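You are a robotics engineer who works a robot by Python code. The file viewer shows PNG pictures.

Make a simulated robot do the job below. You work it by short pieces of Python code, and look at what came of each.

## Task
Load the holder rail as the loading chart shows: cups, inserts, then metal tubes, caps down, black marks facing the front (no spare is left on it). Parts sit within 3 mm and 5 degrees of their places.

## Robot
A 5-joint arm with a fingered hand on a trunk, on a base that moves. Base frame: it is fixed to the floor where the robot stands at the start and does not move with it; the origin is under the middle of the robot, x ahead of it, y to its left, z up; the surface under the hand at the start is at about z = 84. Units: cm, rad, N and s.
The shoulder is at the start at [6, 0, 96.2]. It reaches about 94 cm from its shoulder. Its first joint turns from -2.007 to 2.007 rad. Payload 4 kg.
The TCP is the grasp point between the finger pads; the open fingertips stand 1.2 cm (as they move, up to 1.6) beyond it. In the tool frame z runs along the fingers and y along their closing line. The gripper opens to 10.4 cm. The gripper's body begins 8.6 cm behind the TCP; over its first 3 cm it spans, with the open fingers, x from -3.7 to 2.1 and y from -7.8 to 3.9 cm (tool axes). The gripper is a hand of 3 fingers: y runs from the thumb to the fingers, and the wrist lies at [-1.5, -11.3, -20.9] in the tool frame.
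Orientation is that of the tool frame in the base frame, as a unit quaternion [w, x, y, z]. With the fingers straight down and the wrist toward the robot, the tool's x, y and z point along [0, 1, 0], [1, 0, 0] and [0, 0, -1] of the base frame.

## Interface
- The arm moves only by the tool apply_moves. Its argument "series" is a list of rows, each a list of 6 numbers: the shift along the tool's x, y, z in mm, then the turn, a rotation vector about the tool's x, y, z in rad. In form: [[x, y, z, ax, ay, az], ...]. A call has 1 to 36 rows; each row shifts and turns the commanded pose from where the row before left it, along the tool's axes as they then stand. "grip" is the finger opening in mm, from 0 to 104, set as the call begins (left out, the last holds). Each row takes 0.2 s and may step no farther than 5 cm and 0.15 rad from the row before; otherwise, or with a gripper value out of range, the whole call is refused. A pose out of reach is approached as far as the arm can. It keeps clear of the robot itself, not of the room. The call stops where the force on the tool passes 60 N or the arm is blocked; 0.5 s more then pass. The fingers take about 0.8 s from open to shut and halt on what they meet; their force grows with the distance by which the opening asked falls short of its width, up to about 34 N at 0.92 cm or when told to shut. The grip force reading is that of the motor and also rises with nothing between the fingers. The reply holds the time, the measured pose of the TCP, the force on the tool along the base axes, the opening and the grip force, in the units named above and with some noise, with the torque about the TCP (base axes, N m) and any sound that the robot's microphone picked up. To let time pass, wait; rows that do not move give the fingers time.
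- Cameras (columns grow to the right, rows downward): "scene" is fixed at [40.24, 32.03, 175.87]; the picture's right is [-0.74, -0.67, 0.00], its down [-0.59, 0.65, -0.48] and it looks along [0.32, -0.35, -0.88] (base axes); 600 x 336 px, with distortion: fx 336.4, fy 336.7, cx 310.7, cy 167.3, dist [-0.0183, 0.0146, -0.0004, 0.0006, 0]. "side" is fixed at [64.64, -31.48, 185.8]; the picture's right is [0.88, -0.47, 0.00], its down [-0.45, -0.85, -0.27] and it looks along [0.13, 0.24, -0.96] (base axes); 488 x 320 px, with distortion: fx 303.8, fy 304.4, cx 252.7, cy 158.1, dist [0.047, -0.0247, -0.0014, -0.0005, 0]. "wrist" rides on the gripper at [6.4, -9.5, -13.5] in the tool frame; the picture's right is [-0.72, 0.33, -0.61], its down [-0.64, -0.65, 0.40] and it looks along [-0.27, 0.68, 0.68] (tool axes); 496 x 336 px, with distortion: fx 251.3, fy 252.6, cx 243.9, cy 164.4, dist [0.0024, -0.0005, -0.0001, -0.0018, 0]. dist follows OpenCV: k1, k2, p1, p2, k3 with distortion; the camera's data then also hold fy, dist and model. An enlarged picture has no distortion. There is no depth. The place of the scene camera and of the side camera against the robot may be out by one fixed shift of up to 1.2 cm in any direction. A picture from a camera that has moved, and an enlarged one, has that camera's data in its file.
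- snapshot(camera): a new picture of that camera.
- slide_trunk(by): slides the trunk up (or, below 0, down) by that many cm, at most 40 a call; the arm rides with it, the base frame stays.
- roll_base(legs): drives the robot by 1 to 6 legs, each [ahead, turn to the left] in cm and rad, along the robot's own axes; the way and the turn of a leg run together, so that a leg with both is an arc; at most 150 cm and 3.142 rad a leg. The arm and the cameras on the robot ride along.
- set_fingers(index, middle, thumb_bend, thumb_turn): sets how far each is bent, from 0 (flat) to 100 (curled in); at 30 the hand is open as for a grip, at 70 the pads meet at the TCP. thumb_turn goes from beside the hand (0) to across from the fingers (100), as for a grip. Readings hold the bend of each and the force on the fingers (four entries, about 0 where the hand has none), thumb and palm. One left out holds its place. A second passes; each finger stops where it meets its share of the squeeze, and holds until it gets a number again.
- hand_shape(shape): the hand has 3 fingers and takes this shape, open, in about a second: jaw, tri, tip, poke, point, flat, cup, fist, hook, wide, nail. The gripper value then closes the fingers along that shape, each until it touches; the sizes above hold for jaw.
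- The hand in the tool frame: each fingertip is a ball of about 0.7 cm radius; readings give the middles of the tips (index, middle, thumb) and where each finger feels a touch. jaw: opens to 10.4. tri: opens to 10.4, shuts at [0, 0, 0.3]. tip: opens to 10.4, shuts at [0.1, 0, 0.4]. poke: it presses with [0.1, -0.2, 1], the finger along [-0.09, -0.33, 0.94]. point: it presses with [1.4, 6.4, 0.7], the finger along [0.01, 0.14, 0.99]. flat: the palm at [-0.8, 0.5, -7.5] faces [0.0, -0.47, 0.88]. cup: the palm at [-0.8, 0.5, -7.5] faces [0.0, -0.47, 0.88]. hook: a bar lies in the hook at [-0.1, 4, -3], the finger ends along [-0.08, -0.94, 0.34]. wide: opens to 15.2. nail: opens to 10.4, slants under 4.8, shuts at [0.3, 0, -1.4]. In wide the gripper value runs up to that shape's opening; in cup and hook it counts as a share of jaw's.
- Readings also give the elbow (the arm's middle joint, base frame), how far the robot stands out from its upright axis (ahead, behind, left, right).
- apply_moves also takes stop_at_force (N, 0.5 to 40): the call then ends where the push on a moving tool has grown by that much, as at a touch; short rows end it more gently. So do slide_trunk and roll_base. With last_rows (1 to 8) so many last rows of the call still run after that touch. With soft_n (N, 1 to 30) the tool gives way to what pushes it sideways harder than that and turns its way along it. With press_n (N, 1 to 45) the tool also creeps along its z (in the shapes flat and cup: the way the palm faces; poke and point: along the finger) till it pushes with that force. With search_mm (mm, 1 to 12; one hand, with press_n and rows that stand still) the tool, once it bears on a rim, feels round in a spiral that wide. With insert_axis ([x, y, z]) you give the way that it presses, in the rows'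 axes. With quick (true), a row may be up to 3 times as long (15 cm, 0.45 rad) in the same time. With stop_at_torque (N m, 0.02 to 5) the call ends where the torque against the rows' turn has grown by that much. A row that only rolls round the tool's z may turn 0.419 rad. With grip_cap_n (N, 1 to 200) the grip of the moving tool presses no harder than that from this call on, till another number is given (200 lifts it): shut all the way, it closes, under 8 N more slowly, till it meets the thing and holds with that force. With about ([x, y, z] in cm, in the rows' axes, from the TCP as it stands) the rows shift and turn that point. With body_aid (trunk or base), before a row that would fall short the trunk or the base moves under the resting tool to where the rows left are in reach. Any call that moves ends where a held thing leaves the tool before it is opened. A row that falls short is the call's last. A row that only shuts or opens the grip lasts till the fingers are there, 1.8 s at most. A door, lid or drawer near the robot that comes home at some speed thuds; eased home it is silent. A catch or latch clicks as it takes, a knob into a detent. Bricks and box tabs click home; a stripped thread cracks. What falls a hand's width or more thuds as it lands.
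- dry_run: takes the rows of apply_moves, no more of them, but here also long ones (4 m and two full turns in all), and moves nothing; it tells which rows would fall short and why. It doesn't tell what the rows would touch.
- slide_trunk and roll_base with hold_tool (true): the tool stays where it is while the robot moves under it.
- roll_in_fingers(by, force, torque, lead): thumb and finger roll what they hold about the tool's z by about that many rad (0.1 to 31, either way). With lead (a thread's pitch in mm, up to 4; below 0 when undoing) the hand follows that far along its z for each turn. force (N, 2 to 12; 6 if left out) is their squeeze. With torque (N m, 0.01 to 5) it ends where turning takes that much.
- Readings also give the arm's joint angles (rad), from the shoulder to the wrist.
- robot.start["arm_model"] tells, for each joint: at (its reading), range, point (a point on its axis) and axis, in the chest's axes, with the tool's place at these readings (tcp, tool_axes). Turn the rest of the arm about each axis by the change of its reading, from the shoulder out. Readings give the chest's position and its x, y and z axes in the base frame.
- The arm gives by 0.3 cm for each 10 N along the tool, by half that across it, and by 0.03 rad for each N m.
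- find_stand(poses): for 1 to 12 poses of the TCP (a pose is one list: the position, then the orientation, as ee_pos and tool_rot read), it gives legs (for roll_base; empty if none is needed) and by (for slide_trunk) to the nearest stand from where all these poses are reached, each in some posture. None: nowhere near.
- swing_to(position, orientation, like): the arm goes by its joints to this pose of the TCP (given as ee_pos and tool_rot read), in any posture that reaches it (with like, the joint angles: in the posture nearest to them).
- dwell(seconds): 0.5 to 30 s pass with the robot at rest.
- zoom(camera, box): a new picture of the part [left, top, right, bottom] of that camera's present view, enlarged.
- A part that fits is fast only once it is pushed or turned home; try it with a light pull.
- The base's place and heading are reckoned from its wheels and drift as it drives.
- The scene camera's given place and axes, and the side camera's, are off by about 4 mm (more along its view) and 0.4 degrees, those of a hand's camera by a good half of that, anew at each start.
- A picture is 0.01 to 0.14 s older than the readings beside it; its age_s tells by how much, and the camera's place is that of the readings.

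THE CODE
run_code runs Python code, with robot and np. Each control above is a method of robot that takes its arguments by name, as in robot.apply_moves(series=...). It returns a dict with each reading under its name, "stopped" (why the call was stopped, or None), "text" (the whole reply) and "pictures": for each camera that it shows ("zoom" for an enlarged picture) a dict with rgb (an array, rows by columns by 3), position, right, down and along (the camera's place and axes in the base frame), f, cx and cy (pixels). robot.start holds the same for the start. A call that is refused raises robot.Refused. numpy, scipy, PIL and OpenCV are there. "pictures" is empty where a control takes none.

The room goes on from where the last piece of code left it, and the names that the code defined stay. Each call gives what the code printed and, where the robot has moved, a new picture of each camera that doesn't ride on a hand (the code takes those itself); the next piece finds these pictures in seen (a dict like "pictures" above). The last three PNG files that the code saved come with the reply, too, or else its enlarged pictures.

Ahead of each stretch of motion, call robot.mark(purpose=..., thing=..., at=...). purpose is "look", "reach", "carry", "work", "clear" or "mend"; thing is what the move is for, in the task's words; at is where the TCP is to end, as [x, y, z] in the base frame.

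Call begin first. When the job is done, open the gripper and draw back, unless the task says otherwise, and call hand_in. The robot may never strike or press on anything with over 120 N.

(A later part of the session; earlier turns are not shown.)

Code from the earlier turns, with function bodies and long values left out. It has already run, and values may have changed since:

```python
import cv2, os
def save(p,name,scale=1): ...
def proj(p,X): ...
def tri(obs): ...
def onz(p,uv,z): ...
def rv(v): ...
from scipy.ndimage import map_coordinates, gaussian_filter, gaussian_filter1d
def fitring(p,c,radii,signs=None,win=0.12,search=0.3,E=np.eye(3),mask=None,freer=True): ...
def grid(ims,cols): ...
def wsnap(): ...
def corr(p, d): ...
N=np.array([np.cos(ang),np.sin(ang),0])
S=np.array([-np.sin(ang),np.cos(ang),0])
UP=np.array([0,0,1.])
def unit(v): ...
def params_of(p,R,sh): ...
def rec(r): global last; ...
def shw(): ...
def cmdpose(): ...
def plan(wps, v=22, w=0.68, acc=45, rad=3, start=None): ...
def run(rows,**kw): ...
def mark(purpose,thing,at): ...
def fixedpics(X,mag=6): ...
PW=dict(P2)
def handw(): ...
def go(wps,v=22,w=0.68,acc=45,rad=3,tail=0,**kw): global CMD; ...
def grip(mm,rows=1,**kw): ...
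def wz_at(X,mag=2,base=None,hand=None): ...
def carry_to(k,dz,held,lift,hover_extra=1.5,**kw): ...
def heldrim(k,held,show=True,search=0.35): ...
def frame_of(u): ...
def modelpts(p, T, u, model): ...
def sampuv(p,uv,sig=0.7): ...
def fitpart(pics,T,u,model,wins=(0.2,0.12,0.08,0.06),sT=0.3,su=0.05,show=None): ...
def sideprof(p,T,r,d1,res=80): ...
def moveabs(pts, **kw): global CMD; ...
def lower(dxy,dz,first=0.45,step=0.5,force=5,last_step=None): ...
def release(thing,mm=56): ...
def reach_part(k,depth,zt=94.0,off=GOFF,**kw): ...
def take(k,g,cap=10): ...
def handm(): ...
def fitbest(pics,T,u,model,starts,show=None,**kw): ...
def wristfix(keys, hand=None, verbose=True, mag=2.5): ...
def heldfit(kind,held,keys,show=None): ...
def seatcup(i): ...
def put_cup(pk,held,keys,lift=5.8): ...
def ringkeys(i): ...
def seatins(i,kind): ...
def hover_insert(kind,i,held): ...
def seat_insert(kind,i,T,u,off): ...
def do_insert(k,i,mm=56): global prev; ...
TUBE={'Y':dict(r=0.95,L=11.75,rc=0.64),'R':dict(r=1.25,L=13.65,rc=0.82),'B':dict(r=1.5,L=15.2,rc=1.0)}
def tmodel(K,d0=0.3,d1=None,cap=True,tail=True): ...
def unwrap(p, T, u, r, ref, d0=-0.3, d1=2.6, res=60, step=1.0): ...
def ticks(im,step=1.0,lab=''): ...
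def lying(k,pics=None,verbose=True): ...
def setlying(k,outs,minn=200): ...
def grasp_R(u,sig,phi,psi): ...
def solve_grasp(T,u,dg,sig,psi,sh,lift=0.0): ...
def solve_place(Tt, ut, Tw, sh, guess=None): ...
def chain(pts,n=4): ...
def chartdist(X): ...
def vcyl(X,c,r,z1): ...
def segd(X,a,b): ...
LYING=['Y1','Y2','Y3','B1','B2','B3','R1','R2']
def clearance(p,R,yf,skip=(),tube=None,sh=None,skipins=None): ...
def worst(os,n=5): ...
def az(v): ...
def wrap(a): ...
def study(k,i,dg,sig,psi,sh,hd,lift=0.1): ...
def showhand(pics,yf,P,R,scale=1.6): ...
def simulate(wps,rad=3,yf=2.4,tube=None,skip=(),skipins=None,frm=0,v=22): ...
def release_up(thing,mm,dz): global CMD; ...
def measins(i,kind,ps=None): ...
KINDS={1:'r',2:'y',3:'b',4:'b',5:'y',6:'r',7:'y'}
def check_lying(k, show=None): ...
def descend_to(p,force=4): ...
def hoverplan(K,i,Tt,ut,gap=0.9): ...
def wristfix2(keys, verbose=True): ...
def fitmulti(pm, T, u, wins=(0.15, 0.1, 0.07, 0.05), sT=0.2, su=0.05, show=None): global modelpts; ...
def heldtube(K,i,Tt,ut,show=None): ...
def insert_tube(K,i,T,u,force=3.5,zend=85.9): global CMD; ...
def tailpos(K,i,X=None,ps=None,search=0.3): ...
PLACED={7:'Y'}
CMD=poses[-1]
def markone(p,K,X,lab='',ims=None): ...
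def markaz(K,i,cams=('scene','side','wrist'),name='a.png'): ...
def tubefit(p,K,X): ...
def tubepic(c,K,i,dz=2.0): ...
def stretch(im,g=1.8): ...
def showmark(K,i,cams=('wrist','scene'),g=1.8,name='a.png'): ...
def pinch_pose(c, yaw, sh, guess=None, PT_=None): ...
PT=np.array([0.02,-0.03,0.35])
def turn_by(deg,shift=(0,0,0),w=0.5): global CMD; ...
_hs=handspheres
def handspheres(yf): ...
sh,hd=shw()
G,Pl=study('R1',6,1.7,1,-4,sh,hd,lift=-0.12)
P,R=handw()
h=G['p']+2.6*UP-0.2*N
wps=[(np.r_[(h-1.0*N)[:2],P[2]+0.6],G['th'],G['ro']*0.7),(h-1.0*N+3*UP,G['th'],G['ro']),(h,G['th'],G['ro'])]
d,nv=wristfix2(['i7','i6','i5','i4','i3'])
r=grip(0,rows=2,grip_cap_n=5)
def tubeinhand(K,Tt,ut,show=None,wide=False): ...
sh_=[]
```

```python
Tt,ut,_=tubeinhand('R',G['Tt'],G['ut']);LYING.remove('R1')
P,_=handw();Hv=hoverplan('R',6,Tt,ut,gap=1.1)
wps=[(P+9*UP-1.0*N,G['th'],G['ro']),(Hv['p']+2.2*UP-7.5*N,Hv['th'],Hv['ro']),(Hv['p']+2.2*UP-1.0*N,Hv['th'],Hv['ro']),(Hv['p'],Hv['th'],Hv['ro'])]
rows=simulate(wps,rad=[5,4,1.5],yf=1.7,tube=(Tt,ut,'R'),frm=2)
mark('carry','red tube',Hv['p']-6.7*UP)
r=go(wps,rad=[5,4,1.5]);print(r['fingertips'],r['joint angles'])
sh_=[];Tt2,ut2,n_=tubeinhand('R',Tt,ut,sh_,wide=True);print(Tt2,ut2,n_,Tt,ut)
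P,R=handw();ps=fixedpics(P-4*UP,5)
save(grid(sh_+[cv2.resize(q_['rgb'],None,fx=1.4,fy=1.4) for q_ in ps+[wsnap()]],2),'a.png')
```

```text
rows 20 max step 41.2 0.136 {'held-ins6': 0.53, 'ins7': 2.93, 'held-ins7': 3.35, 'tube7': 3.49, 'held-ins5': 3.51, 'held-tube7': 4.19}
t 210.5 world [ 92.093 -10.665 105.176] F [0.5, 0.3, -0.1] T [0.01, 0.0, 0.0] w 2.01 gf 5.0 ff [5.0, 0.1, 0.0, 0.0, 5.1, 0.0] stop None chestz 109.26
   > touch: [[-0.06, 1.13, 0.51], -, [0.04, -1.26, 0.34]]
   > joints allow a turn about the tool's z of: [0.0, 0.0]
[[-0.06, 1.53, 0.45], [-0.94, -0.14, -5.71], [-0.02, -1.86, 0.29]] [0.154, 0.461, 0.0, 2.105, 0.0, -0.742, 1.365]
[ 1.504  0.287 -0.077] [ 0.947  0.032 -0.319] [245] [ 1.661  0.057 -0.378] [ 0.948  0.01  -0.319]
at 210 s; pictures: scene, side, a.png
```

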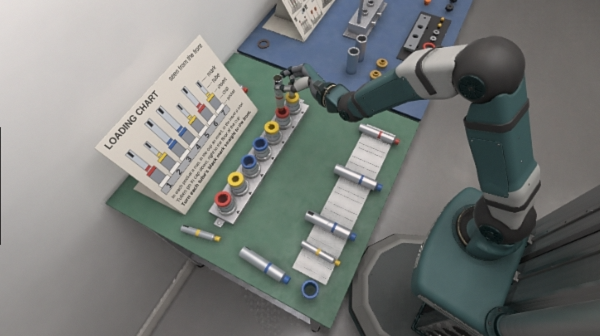

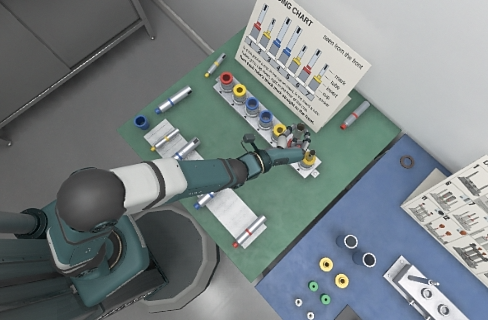

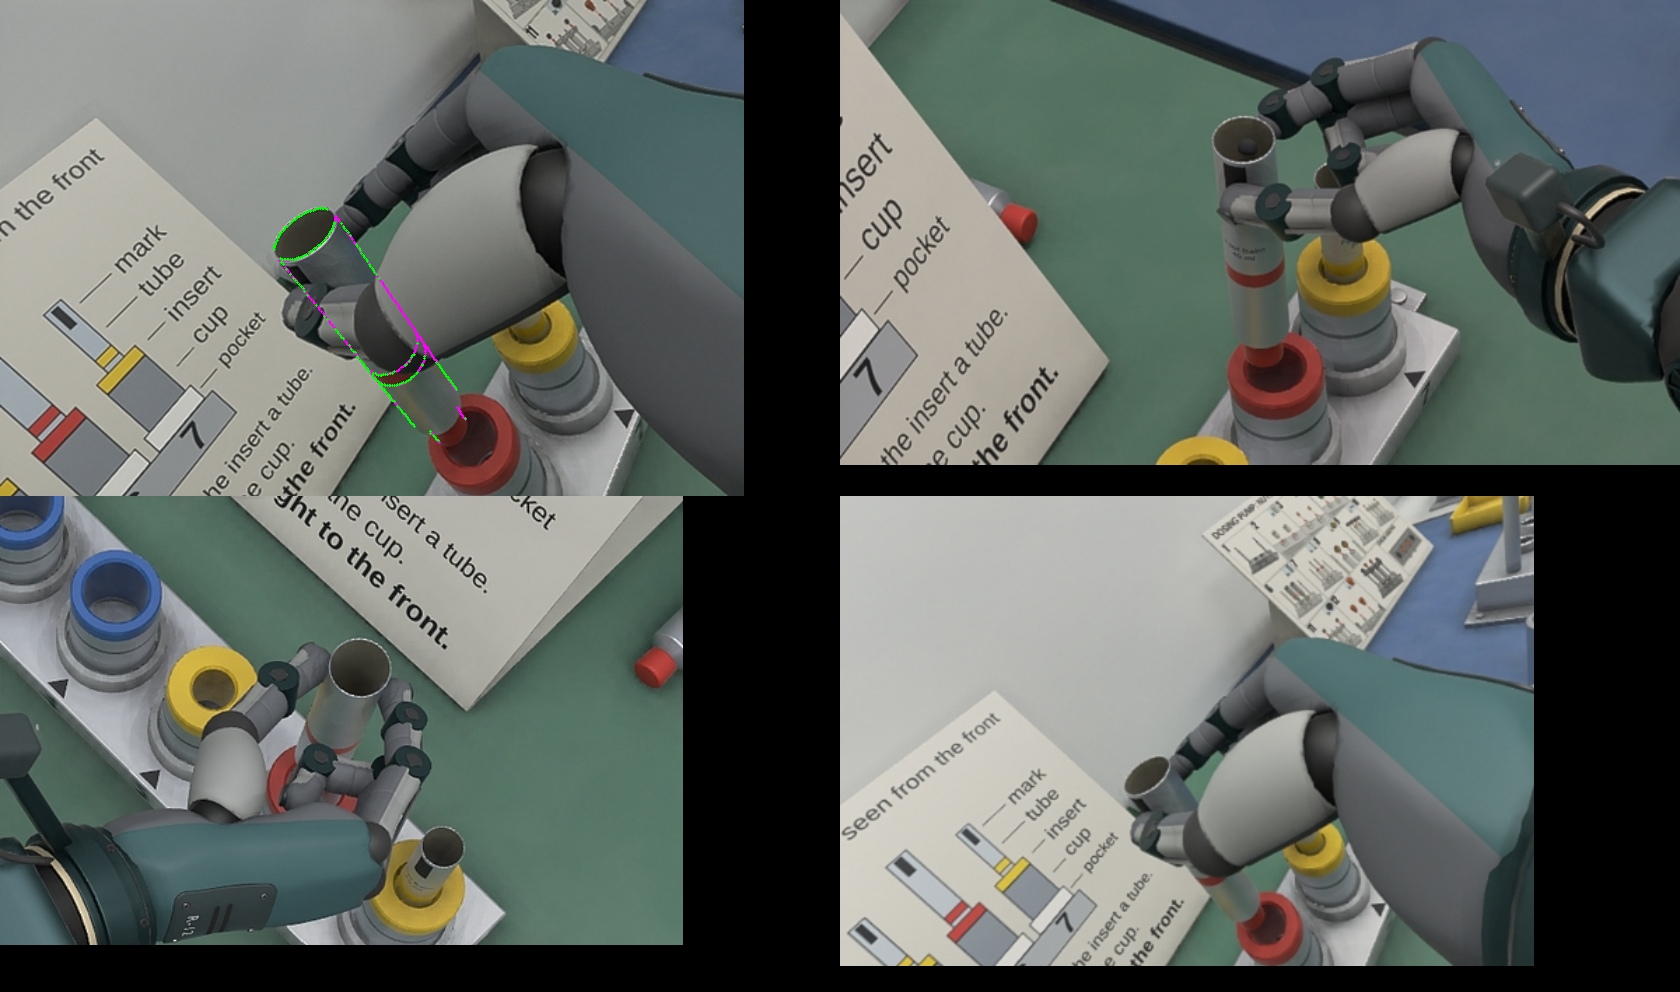

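```python
def heldtube(K,i,Tt,ut,show=None,cams=(0,1)):
    P,R=handw(); d,nv=wristfix2(['i%d'%j for j in(i,i-1,i+1,i-2,i+2)]); r=TUBE[K]['r'];L=TUBE[K]['L']
    T=P+R@Tt+d;u=R@ut; pw=corr(wz_at(T-6*u,1.3),np.r_[d,0,0,0])
    mw=tmodel(K,d0=0.2,tail=True)+[('ring',0,r,0,'far')] if ut[0]>0 else tmodel(K,d0=3.5,tail=False)
    T,u,nw=fitpart([pw],T,u,mw,wins=(0.15,0.1,0.06,0.05),su=0.05,sT=0.1)
    ps=[p for j,p in enumerate(fixedpics(T-5.5*u)) if j in cams]; mf=[('ring',0,r-0.01,0,'all')]+tmodel(K,d0=0.2,tail=False)
    obs=[]
    for p in ps:
        try:
            c,rr,q=fitring(p,T,[r-0.06,r+0.02],signs=[1,-1],search=0.45,win=0.08); print('   tail',c,rr,round(q,2))
            if q>0.45: obs.append((p,proj(p,c)))
        except Exception: pass
    T1=T
    if len(obs)==2: T1,e=tri(obs);print('   tail tri',T1,round(e,3))
    elif len(obs)==1: T1=onz(obs[0][0],obs[0][1],T[2])
    B=T-L*u; u1=unit(T1-B); best=None
    for uu in (u1,u):
        o=fitmulti([(pw,mw)]+[(o[0],mf) for o in obs],T1,uu,wins=(0.2,0.12,0.07,0.05),sT=0.1)
        if best is None or sum(o[2])>sum(best[2]): best=o
    T2,u2,n2=fitmulti([(pw,mw)]+[(o[0],mf) for o in obs],best[0],best[1],wins=(0.05,),show=show)
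    print('  camshift',d,nv,'\n  wrist',T,u,nw,'cap off',B-PW['i%d'%i],'\n  all',T2,u2,n2,'cap off',T2-L*u2-PW['i%d'%i])
    return T2,u2,d
sh_=[];T,u,d=heldtube('R',6,Tt,ut,sh_);save(grid(sh_,2),'a.png')
```

```text
ring i6 [-0.22  -0.218  0.002] [166]
   ring i7 [-0.145 -0.017 -0.07 ] [67]
   tail [ 92.441 -10.552 106.795] [1.172 1.294] 0.98
   tail [ 92.402 -10.488 106.795] [1.185 1.283] 1.0
   tail tri [ 92.38  -10.505 106.872] 0.004
  camshift [-0.066  0.254  0.136] 1 
  wrist [ 92.618 -10.506 106.795] [ 0.007 -0.016  1.   ] [247] cap off [0.061 0.449 1.067] 
  all [ 92.41  -10.506 106.931] [-0.012 -0.016  1.   ] [204, 314, 275] cap off [0.118 0.445 1.203]
at 210 s; pictures: a.png
```

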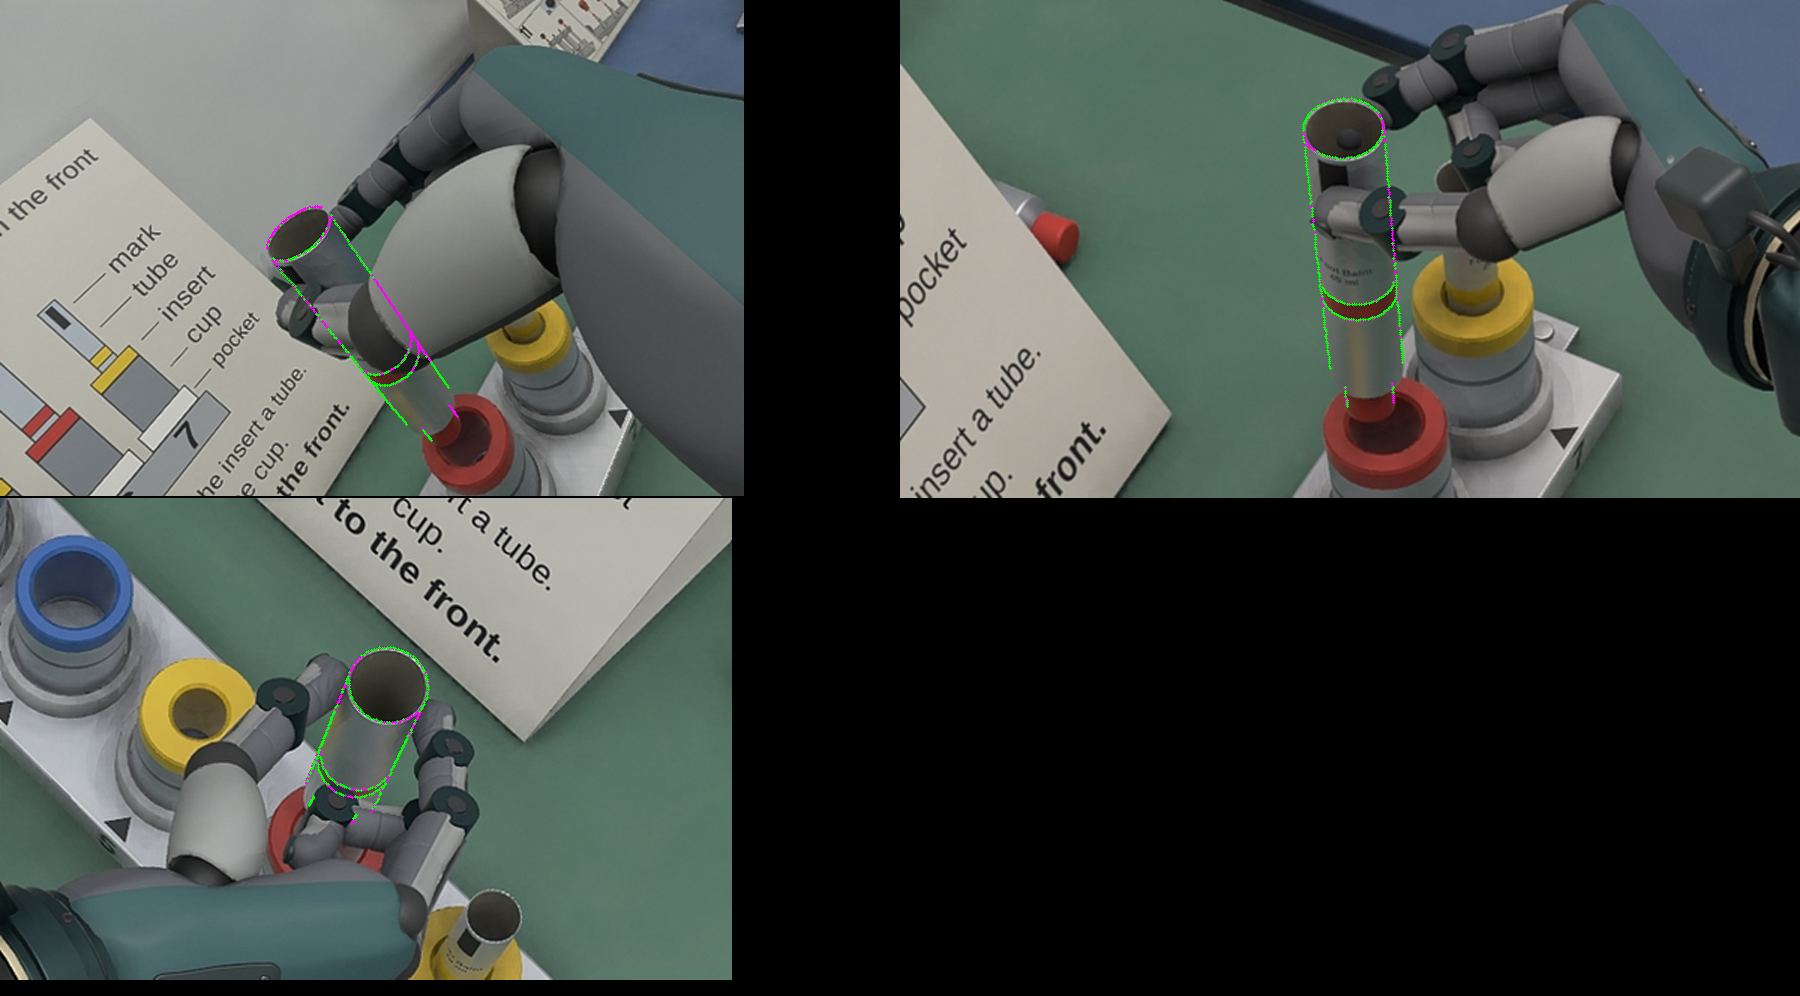

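```python
ps=fixedpics(T-5.5*u);r_=1.25
print(fitpart(ps,T,u,[('ring',0,r_-0.01,0,'all')]+tmodel('R',d0=0.2,tail=False),wins=(0.1,0.07,0.05)))
Tt,ut=insert_tube('R',6,T,u,force=3,zend=86.47)
X,n_,ps=tailpos('R',6);print(X,n_,X-PW['p6'])
o,_=showmark('R',6,('scene','wrist','side'))
```

```text
(array([ 92.401, -10.505, 106.937]), array([-0.013, -0.016,  1.   ]), [314, 274])
{'tube7': 1.1, 'ins6': 5.3, 'ins7': 5.59, 'ins5': 5.84}
t 213.8 world [ 92.594 -11.012  98.316] F [-0.2, -0.1, -0.3] T [0.04, 0.0, -0.01] w 2.01 gf 5.5 ff [5.1, 0.0, 0.0, 0.1, 5.1, 0.0] stop None chestz 109.26
   > touch: [[-0.09, 1.06, 0.39], -, [0.0, -1.38, 0.31]]
   > joints allow a turn about the tool's z of: [0.0, 0.0]
cap end z about 86.42327016192733
[ 92.78  -10.762 100.173] 2 [ 0.303 -0.122 12.939]
   scene 6 tail [  0.372  -0.164 100.124] [0.021 0.003 1.   ] 0.95 centre by edge [(-78.6, -1, 0.68, 0.053), (-80.3, 1, 1.0, 0.092)]
   wrist 6 tail [  0.146  -0.358 100.099] [0.024 0.007 1.   ] 0.9 centre by edge [(-38.2, -1, 0.7, 0.011), (-80.6, 1, 0.73, 0.143)]
   side 6 tail [  0.323  -0.093 100.116] [0.023 0.012 1.   ] 1.0 centre by edge [(101.7, -1, 0.5, 0.009), (-61.9, 1, 0.46, 0.014)]
at 214 s; pictures: scene, side, a.png
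```

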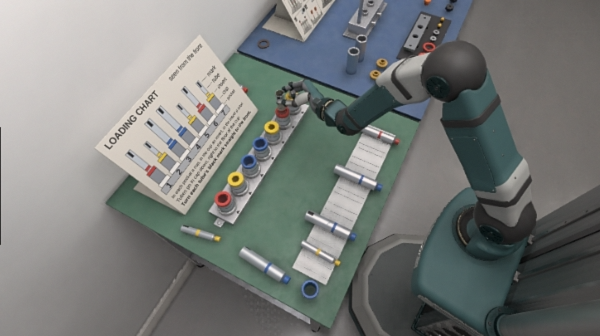

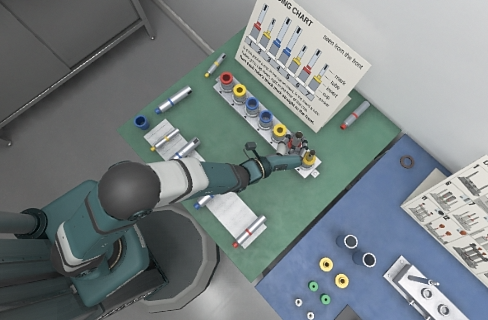

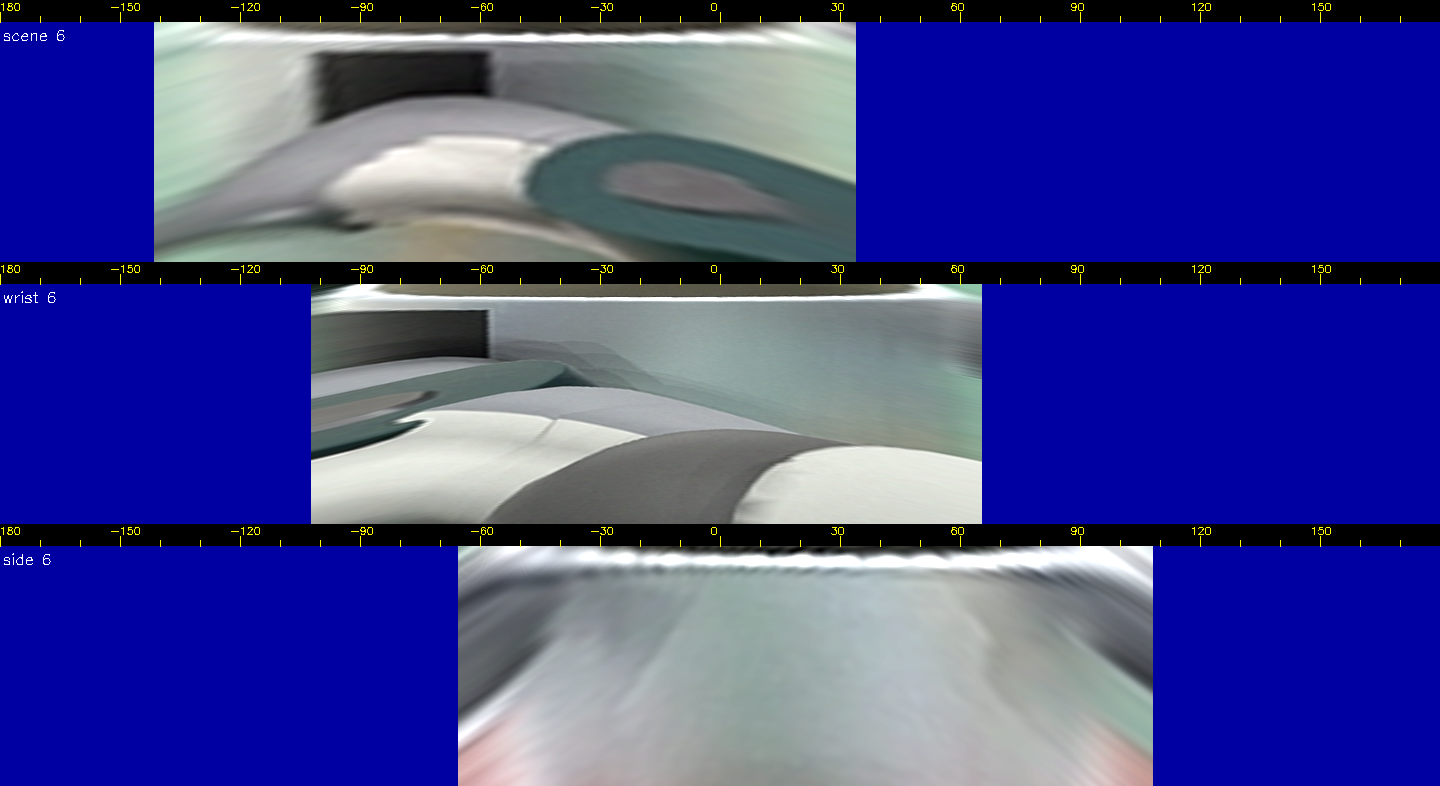

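```python
def turn_wps(deg,c1=None,PT_=None):
    PT_=PT if PT_ is None else PT_
    sh,hd=shw();P,R=handw();c=P+R@PT_;y0=az(R[:,1]);th,ro,_=params_of(P,R,sh);wps=[];g=(th,ro);c1=c if c1 is None else c1
    for t in np.linspace(0,1,max(2,int(abs(deg)/2.5)+2))[1:]:
        o=pinch_pose(c+t*(c1-c),y0+t*deg,sh,g,PT_);wps.append(o);g=o[1:]
    return wps
PTR=np.array([-0.03,-0.13,0.37])
P,R=handw();c=P+R@PTR;print('pinch now (cmd)',c,c-PW['p6'],az(R[:,1]),R[2,1])
c1=np.r_[PW['p6'][:2]-[0.05,-0.12],c[2]+0.12]
wps=turn_wps(80,c1,PTR);print(wps[0],wps[-1],params_of(P,R,shw()[0]))
rows=simulate(wps,rad=0.5,yf=1.8);print(robot.dry_run(series=rows)['text'])
```

```text
pinch now (cmd) [ 92.522 -10.718  98.176] [ 0.045 -0.077 10.941] -67.64776426461331 0.014821518365027516
(array([ 92.372, -11.005,  98.395]), np.float64(1.9946330975743032), np.float64(1.2238767819609118)) (array([ 92.47 , -10.323,  98.633]), np.float64(2.419710510786087), np.float64(-0.5434115216673917)) (np.float64(1.8345628521010573), np.float64(1.3461616913651595), np.float64(3.250124864522284e-06))
rows 19 max step 0.6 0.136 {'tube7': 1.33, 'ins6': 5.3, 'ins7': 5.64, 'ins5': 5.97, 'ins4': 10.53, 'B3': 11.69}
every row is in reach
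fingertips at the last pose, as now bent (base frame): [[93.7, -11.0, 98.3], [91.5, -10.7, 104.4], [90.6, -12.5, 98.4]]
at 214 s; pictures: scene, side
```

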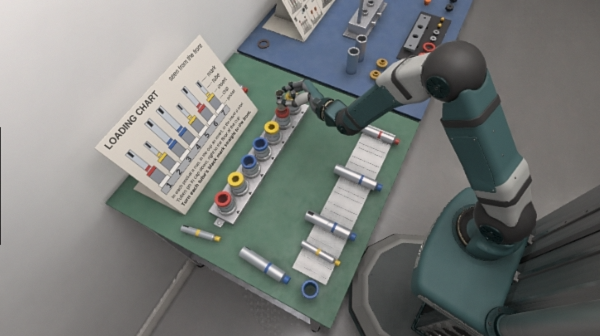

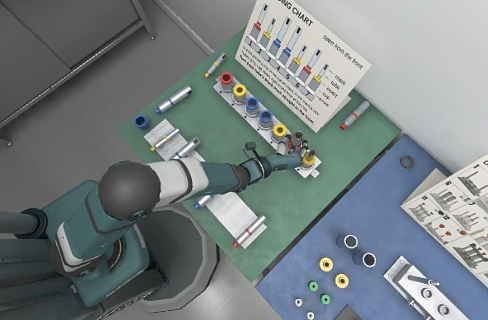

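```python
mark('work','black mark of the red tube',wps[-1][0])
r=go(wps,rad=0.5,w=0.62,grip_cap_n=3.5,stop_at_force=6);print(r['fingertips'])
X,n_,ps=tailpos('R',6);print(X,n_,X-PW['p6'])
def showmark(K,i,cams=('wrist','scene'),g=1.8,name='a.png',X0=None):
    ims=[];out={};d1=TUBE[K]['L']-6.7
    for c in cams:
        p,X=tubepic(c,K,i,dz=d1/2)
        try: T,u,q=tubefit(p,K,X)
        except Exception: continue
        im,vis=unwrap(p,T,u,TUBE[K]['r'],-N,d1=d1,res=50,step=0.25); ims.append(ticks(stretch(im,g),0.25,c+' %d'%i))
        th=np.arange(-180,180,0.25); gr=im.astype(float).mean(2)
        top=gaussian_filter1d(gr[int(0.62*50):int(0.88*50)].mean(0),3); dv=np.gradient(top)/(top+8); ok=gaussian_filter1d((vis>0.25)*1.0,4)>0.99; es=[]
        for sgn in(-1,1):
            v=np.where(ok,sgn*dv,0);j=int(v.argmax());w=np.arange(max(j-10,0),min(j+11,len(th)));ww=np.maximum(sgn*np.gradient(top)[w],0)**2
            if v[j]>0.008: es.append((round(float((th[w]*ww).sum()/ww.sum()-sgn*22.5),1),sgn,round(float(vis[j]),2),round(float(v[j]),3)))
        print('  ',c,i,'tail',T-np.r_[PW['p%d'%i][:2],0],u,round(q,2),'centre by edge',es);out[c]=es
    if name: save(grid(ims,1),name)
    return out,ims
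o,_=showmark('R',6,('scene','wrist','side'))
save(grid([cv2.resize(q_['rgb'],None,fx=1.4,fy=1.4) for q_ in fixedpics(X-3*UP,5)+[wsnap()]],2),'b.png')
```

```text
t 218.3 world [ 92.591 -10.232  98.566] F [-0.5, -0.4, -1.0] T [0.0, 0.01, 0.01] w 1.87 gf 3.3 ff [3.7, 0.1, 0.1, 0.1, 3.8, 0.1] stop None chestz 109.26
   > touch: [[0.06, 1.13, 0.41], -, [-0.04, -1.28, 0.26]]
   > joints allow a turn about the tool's z of: [0.0, 0.0]
[[0.09, 1.63, 0.4], [-0.96, -0.29, -5.44], [-0.02, -1.86, 0.29]]
[ 92.622 -10.36  100.062] 2 [ 0.146  0.281 12.828]
   scene 6 tail [  0.107   0.265 100.098] [0.007 0.006 1.   ] 0.44 centre by edge [(-1.3, -1, 0.85, 0.109), (-35.7, 1, 0.75, 0.05)]
   wrist 6 tail [  0.015   0.301 100.072] [0.007 0.004 1.   ] 0.34 centre by edge [(-3.3, -1, 0.98, 0.184), (-26.0, 1, 0.82, 0.136)]
   side 6 tail [  0.155   0.275 100.108] [0.01  0.023 1.   ] 0.55 centre by edge [(8.9, -1, 0.79, 0.093), (-3.4, 1, 0.99, 0.108)]
at 218 s; pictures: scene, side, a.png, b.png
```

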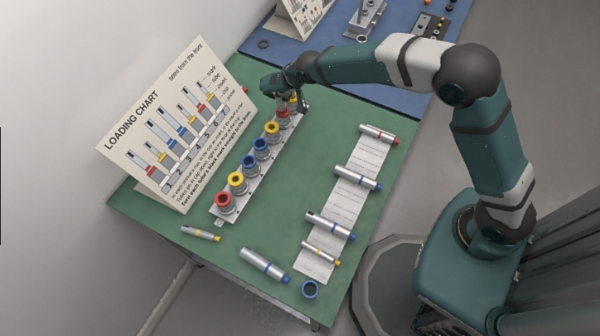

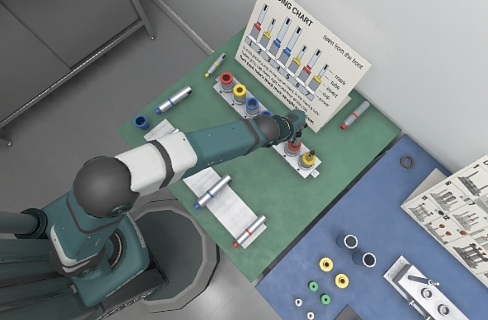

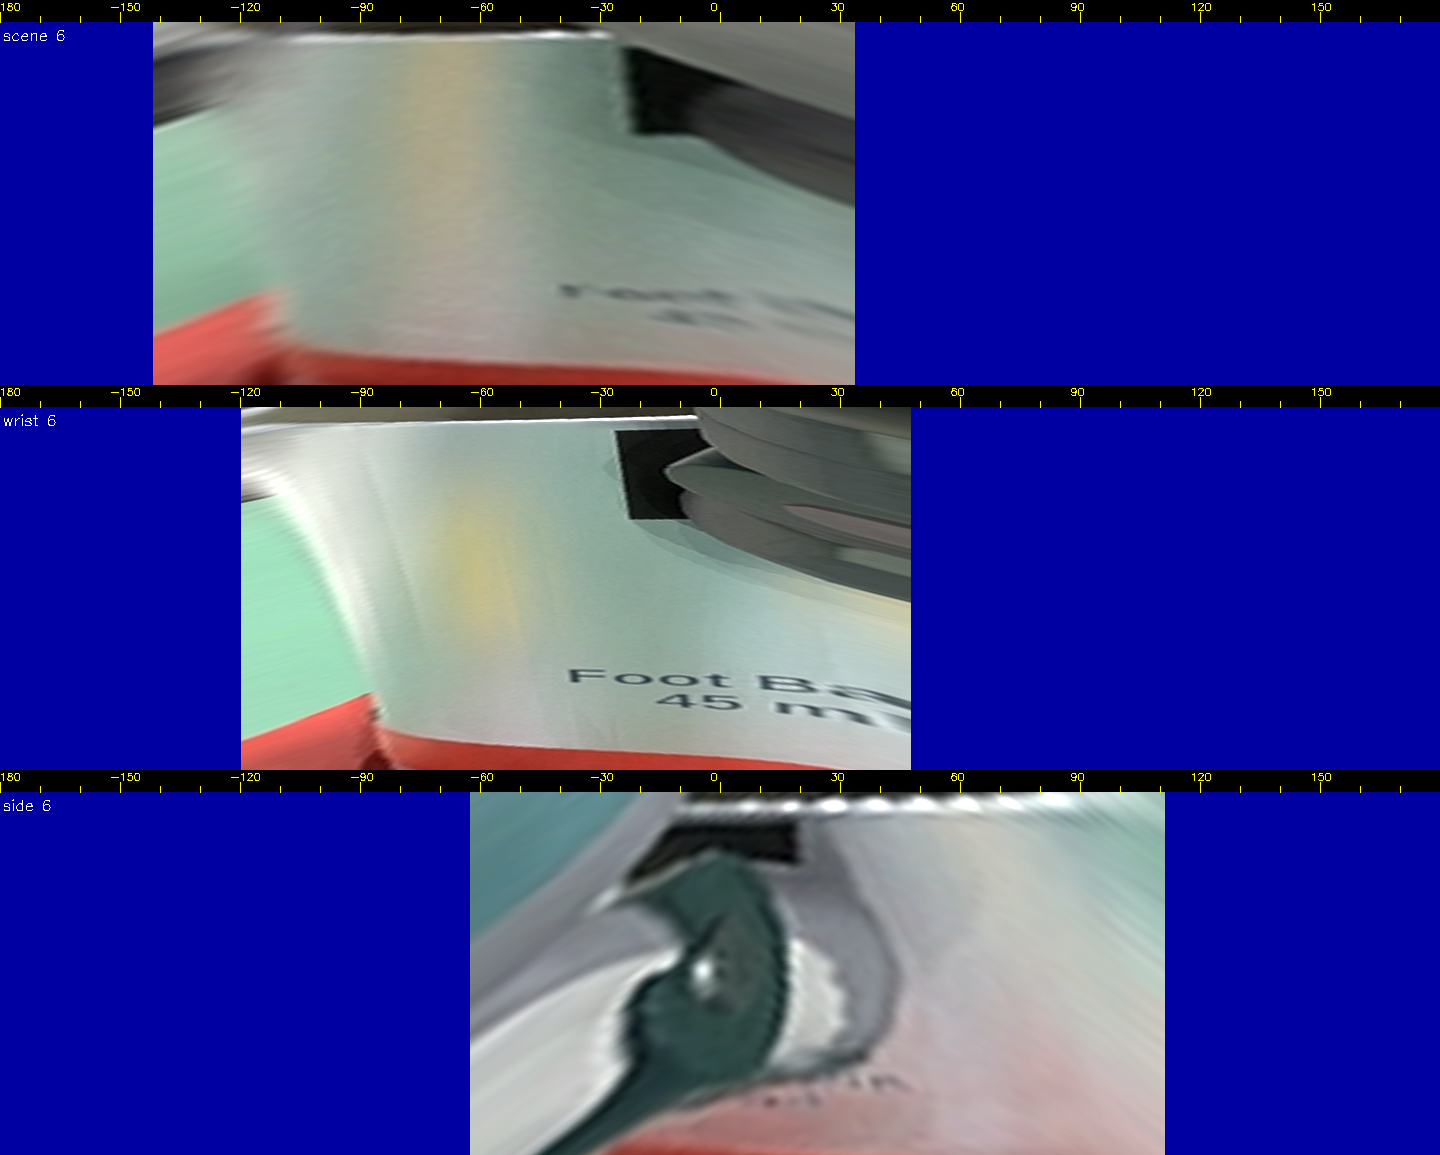

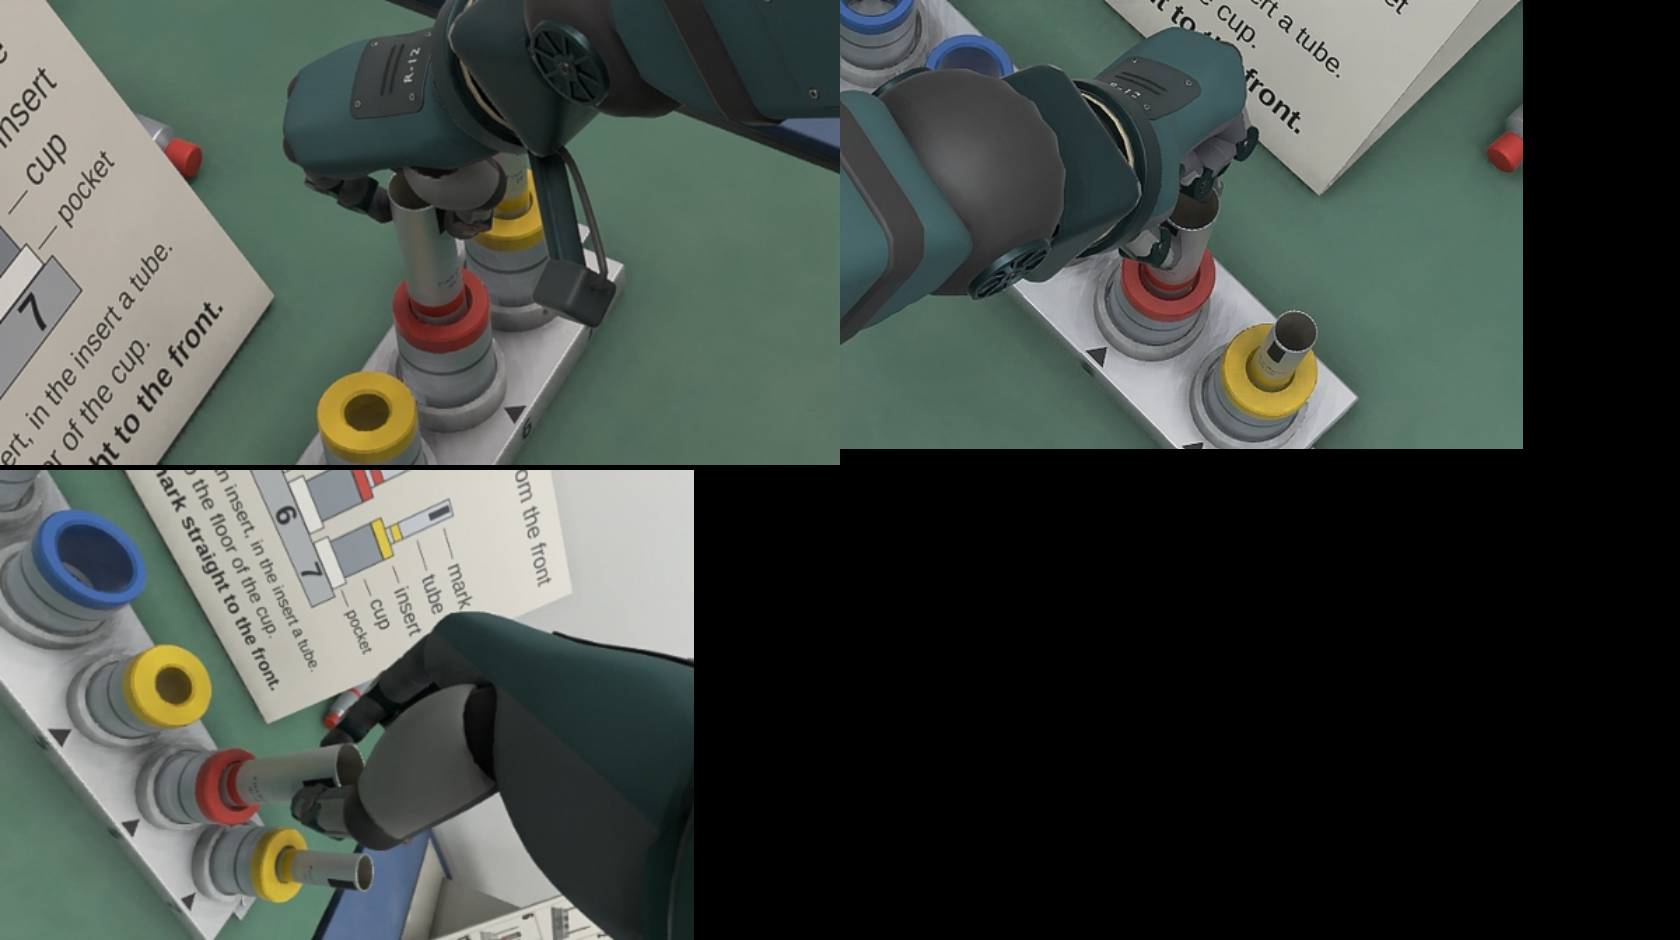

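```python
def tubefit(p,K,X):
    r=TUBE[K]['r'];L=TUBE[K]['L']
    c,rr,q=fitring(p,X,[r-0.06,r+0.02],signs=[1,-1],search=0.45,win=0.08,freer=False)
    m=[('ring',0,r-0.06,0,'near'),('ring',0,r+0.01,0,'far'),('sil',0.15,L-5.9,r),('ring',L-6.88,r,0,'near'),('ring',L-6.08,r,0,'near')]
    e=unit(np.cross(UP,c-p['position']));best=None
    for a in (0,0.02,-0.02,0.04,-0.04):
        o=fitpart([p],c,UP+a*e,m,wins=(0.12,0.08,0.05,0.04),sT=0.06,su=0.04)
        if best is None or o[2][0]>best[2][0]: best=o
    return best[0],best[1],q
o,_=showmark('R',6,('scene','wrist','side'))
for i in (5,6): measins(i,KINDS[i])
```

```text
scene 6 tail [  0.142   0.272 100.117] [0.006 0.045 0.999] 0.33 centre by edge [(-0.6, -1, 0.86, 0.109), (-38.2, 1, 0.81, 0.063)]
   wrist 6 tail [  0.031   0.357 100.12 ] [0.001 0.051 0.999] 0.39 centre by edge [(-1.5, -1, 0.98, 0.19), (-24.0, 1, 0.82, 0.135)]
   side 6 tail [  0.156   0.296 100.098] [-0.021  0.024  0.999] 0.49 centre by edge [(9.2, -1, 0.75, 0.098), (-3.0, 1, 0.99, 0.106)]
insert 5 y [array([-0.039, -0.037])]
insert 6 r []
at 218 s; pictures: a.png
```

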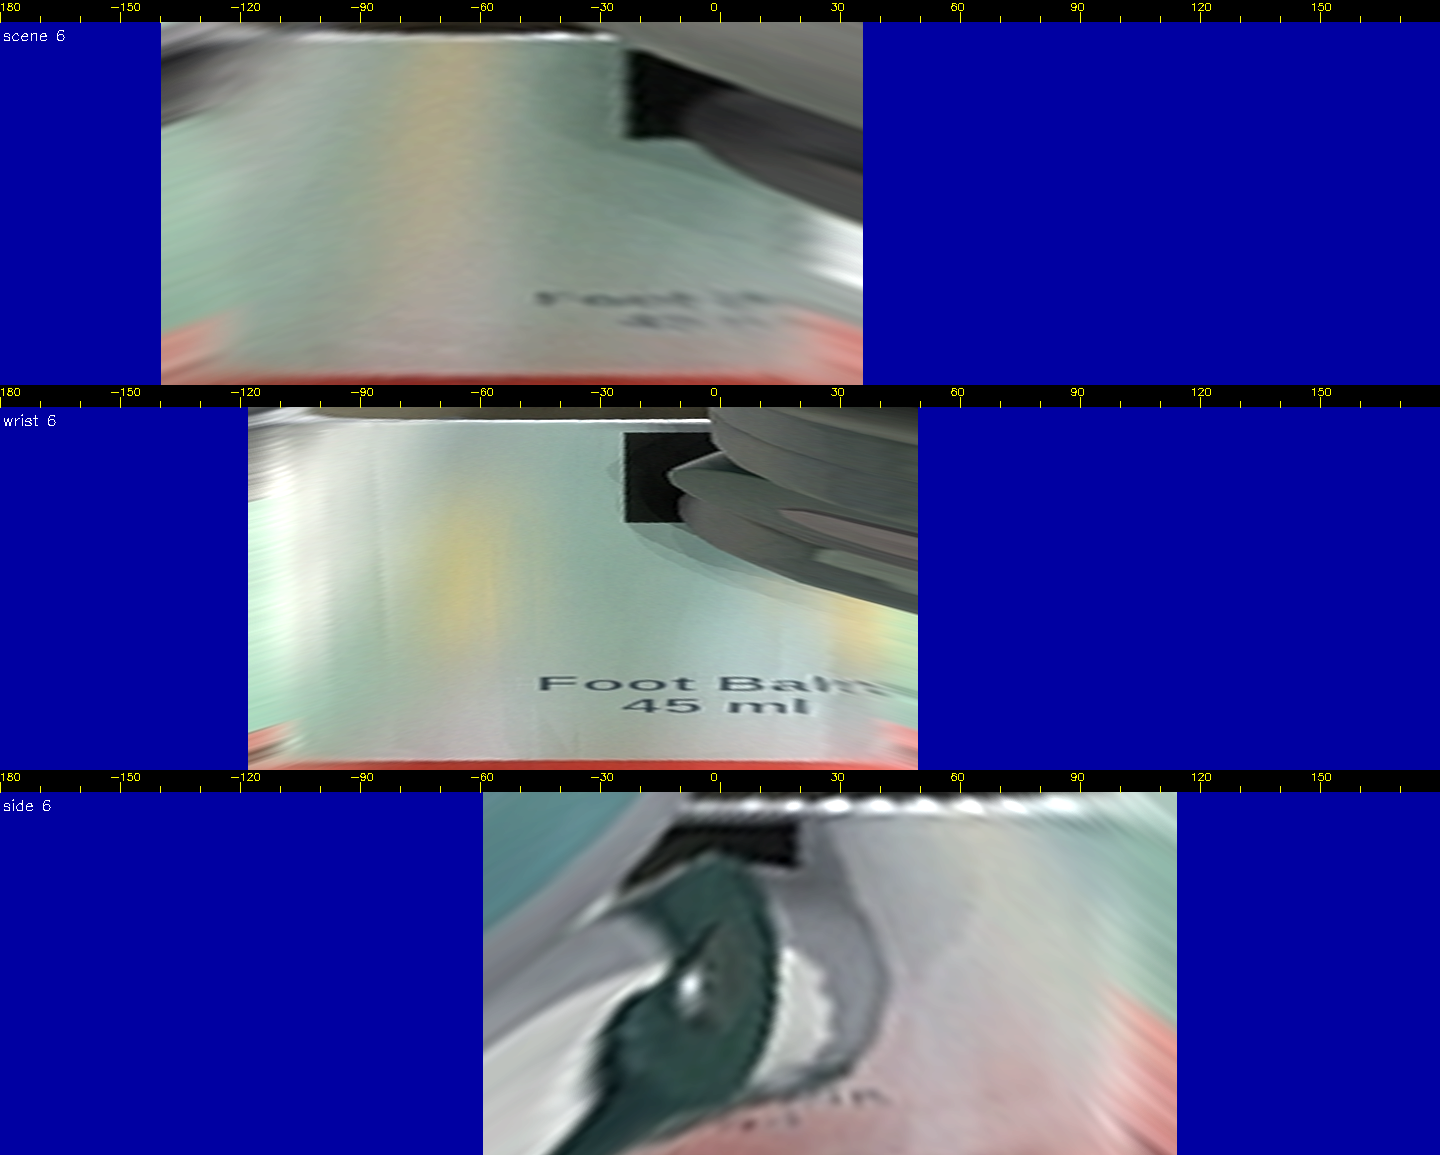

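```python
def turn_path(degs,shift,PT_,fr=None):
    sh,hd=shw();P,R=handw();c=P+R@PT_;y0=az(R[:,1]);th,ro,_=params_of(P,R,sh);wps=[];g=(th,ro);a=0;shift=np.array(shift,float)
    for j,b in enumerate(degs):
        for t in np.linspace(0,1,max(2,int(abs(b-a)/2.5)+2))[1:]:
            o=pinch_pose(c+(t if j==0 else 1)*shift,y0+a+t*(b-a),sh,g,PT_);wps.append(o);g=o[1:]
        a=b
    return wps
def turn(degs,shift,PT_,w=0.62,**kw):
    global CMD
    sh,hd=shw();rows=[];st=CMD;keep=CMD;a=0
    for j,b in enumerate(degs):
        wps=turn_path([b-a],shift if j==0 else (0,0,0),PT_);a=b
        rw,poses=plan(wps,w=w,rad=0.5,start=CMD);rows+=rw+([[0]*6] if j<len(degs)-1 else []);CMD=poses[-1]
    r=run(rows,**kw)
    if r['stopped']: CMD=cmdpose()
    return r
turn([4.2,1.5],(-0.13,-0.28,0),PTR)
o,_=showmark('R',6,('scene','wrist','side'))
```

```text
t 220.2 world [ 92.222 -10.514  98.486] F [-0.1, 0.0, -0.6] T [0.0, 0.02, 0.02] w 1.88 gf 3.8 ff [3.7, 0.1, 0.0, 0.0, 3.6, 0.0] stop None chestz 109.26
   > touch: [[0.01, 1.08, 0.38], -, [-0.06, -1.23, 0.3]]
   > joints allow a turn about the tool's z of: [0.0, 0.0]
   scene 6 tail [ -0.043  -0.138 100.116] [0.002 0.006 1.   ] 0.25 centre by edge [(-149.5, 1, 0.29, 0.016)]
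   wrist 6 tail [ -0.445   0.058 100.088] [-0.013  0.015  1.   ] 0.54 centre by edge [(-1.2, -1, 0.97, 0.189), (-27.0, 1, 0.84, 0.123)]
   side 6 tail [ -0.031  -0.171 100.102] [0.002 0.013 1.   ] 0.56 centre by edge [(-1.8, -1, 0.66, 0.078), (-2.1, 1, 1.0, 0.105)]
at 220 s; pictures: scene, side, a.png
```

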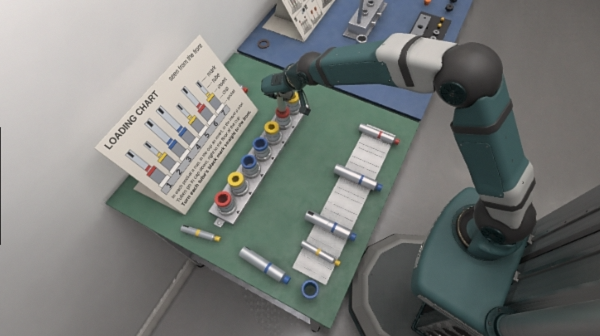

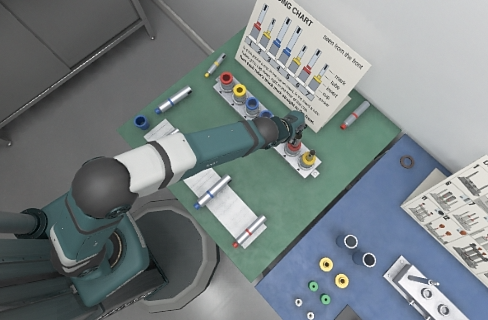

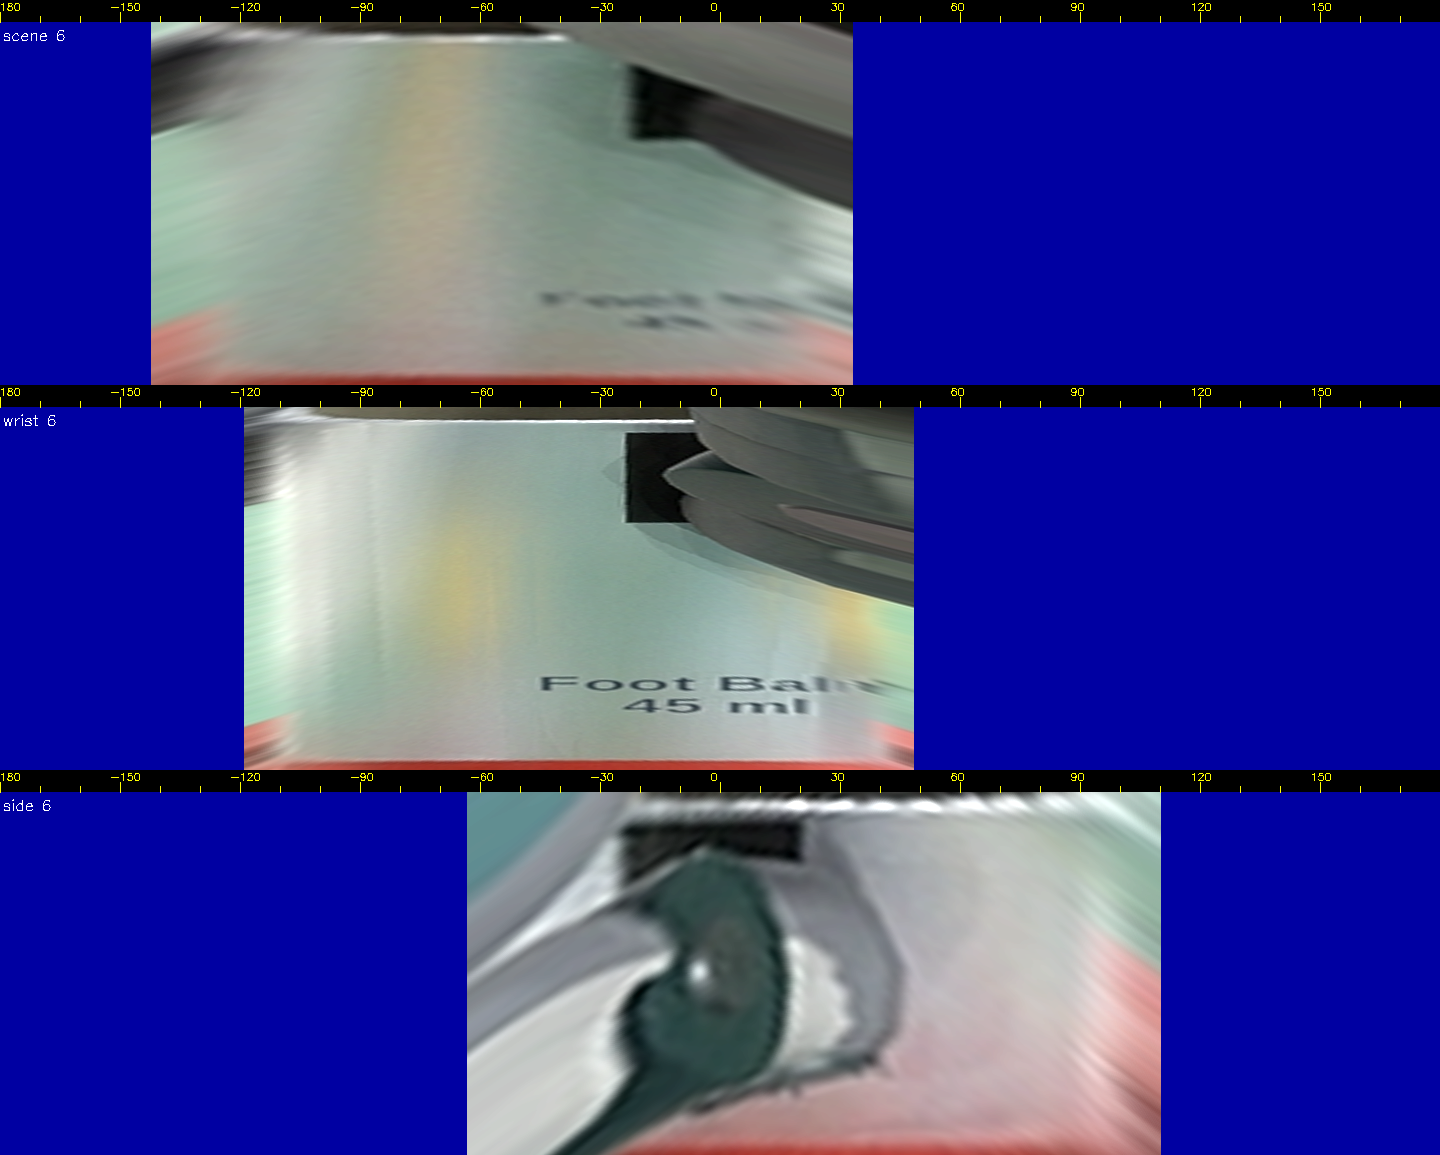

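```python
P,_=handw();moveabs([P+[0.02,0.1,0],P+[0.04,0.2,0]])
print(tailpos('R',6)[0]-PW['p6'])
PLACED[6]='R'
P,R=handw();sh,hd=shw();th,ro,_=params_of(P,R,sh)
simulate([(P+4*UP,th,ro)],yf=2.5,skip=(6,))
release_up('red tube',36,4.0)
o,_=showmark('R',6,('scene','wrist','side'))
for i in (6,7): measins(i,KINDS[i])
print(tailpos('R',6)[:2],tailpos('Y',7)[:2])
```

```text
t 220.8 world [ 92.421 -10.413  98.486] F [-0.3, 0.2, -0.3] T [0.02, 0.01, 0.01] w 1.88 gf 3.1 ff [3.8, 0.1, 0.1, 0.0, 3.6, 0.0] stop None chestz 109.26
   > touch: [[0.1, 1.1, 0.45], -, [0.05, -1.31, 0.31]]
   > joints allow a turn about the tool's z of: [0.0, 0.0]
[-0.071  0.019 12.865]
rows 4 max step 15.0 0.0 {'tube7': 4.77, 'ins6': 5.65, 'ins5': 6.81, 'ins7': 7.01, 'ins4': 11.36, 'chart': 13.68}
t 222.9 world [ 92.282 -10.484 102.596] F [-0.1, 0.0, 0.5] T [0.0, 0.0, -0.02] w 3.45 gf 0.1 ff [0.0, 0.0, 0.1, 0.1, 0.0, 0.1] stop None chestz 109.26
   > joints allow a turn about the tool's z of: [0.0, 0.0]
   scene 6 tail [ -0.047  -0.196 100.13 ] [0.001 0.001 1.   ] 0.54 centre by edge [(1.9, -1, 0.81, 0.066), (-4.5, 1, 0.29, 0.016)]
   wrist 6 tail [ -0.209  -0.206 100.053] [-0.007  0.002  1.   ] 0.93 centre by edge [(0.3, -1, 0.96, 0.156), (-0.1, 1, 0.46, 0.112)]
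   side 6 tail [ -0.081  -0.366 100.07 ] [-0.009 -0.009  1.   ] 0.73 centre by edge [(-8.8, -1, 0.58, 0.049), (-20.3, 1, 0.93, 0.094)]
insert 6 r [array([ 0.003, -0.182])]
insert 7 y [array([ 0.027, -0.068]), array([ 0.026, -0.062])]
(array([ 92.483, -10.913,  99.999]), 2) (array([ 94.262, -17.07 ,  98.05 ]), 1)
at 223 s; pictures: scene, side, a.png
```

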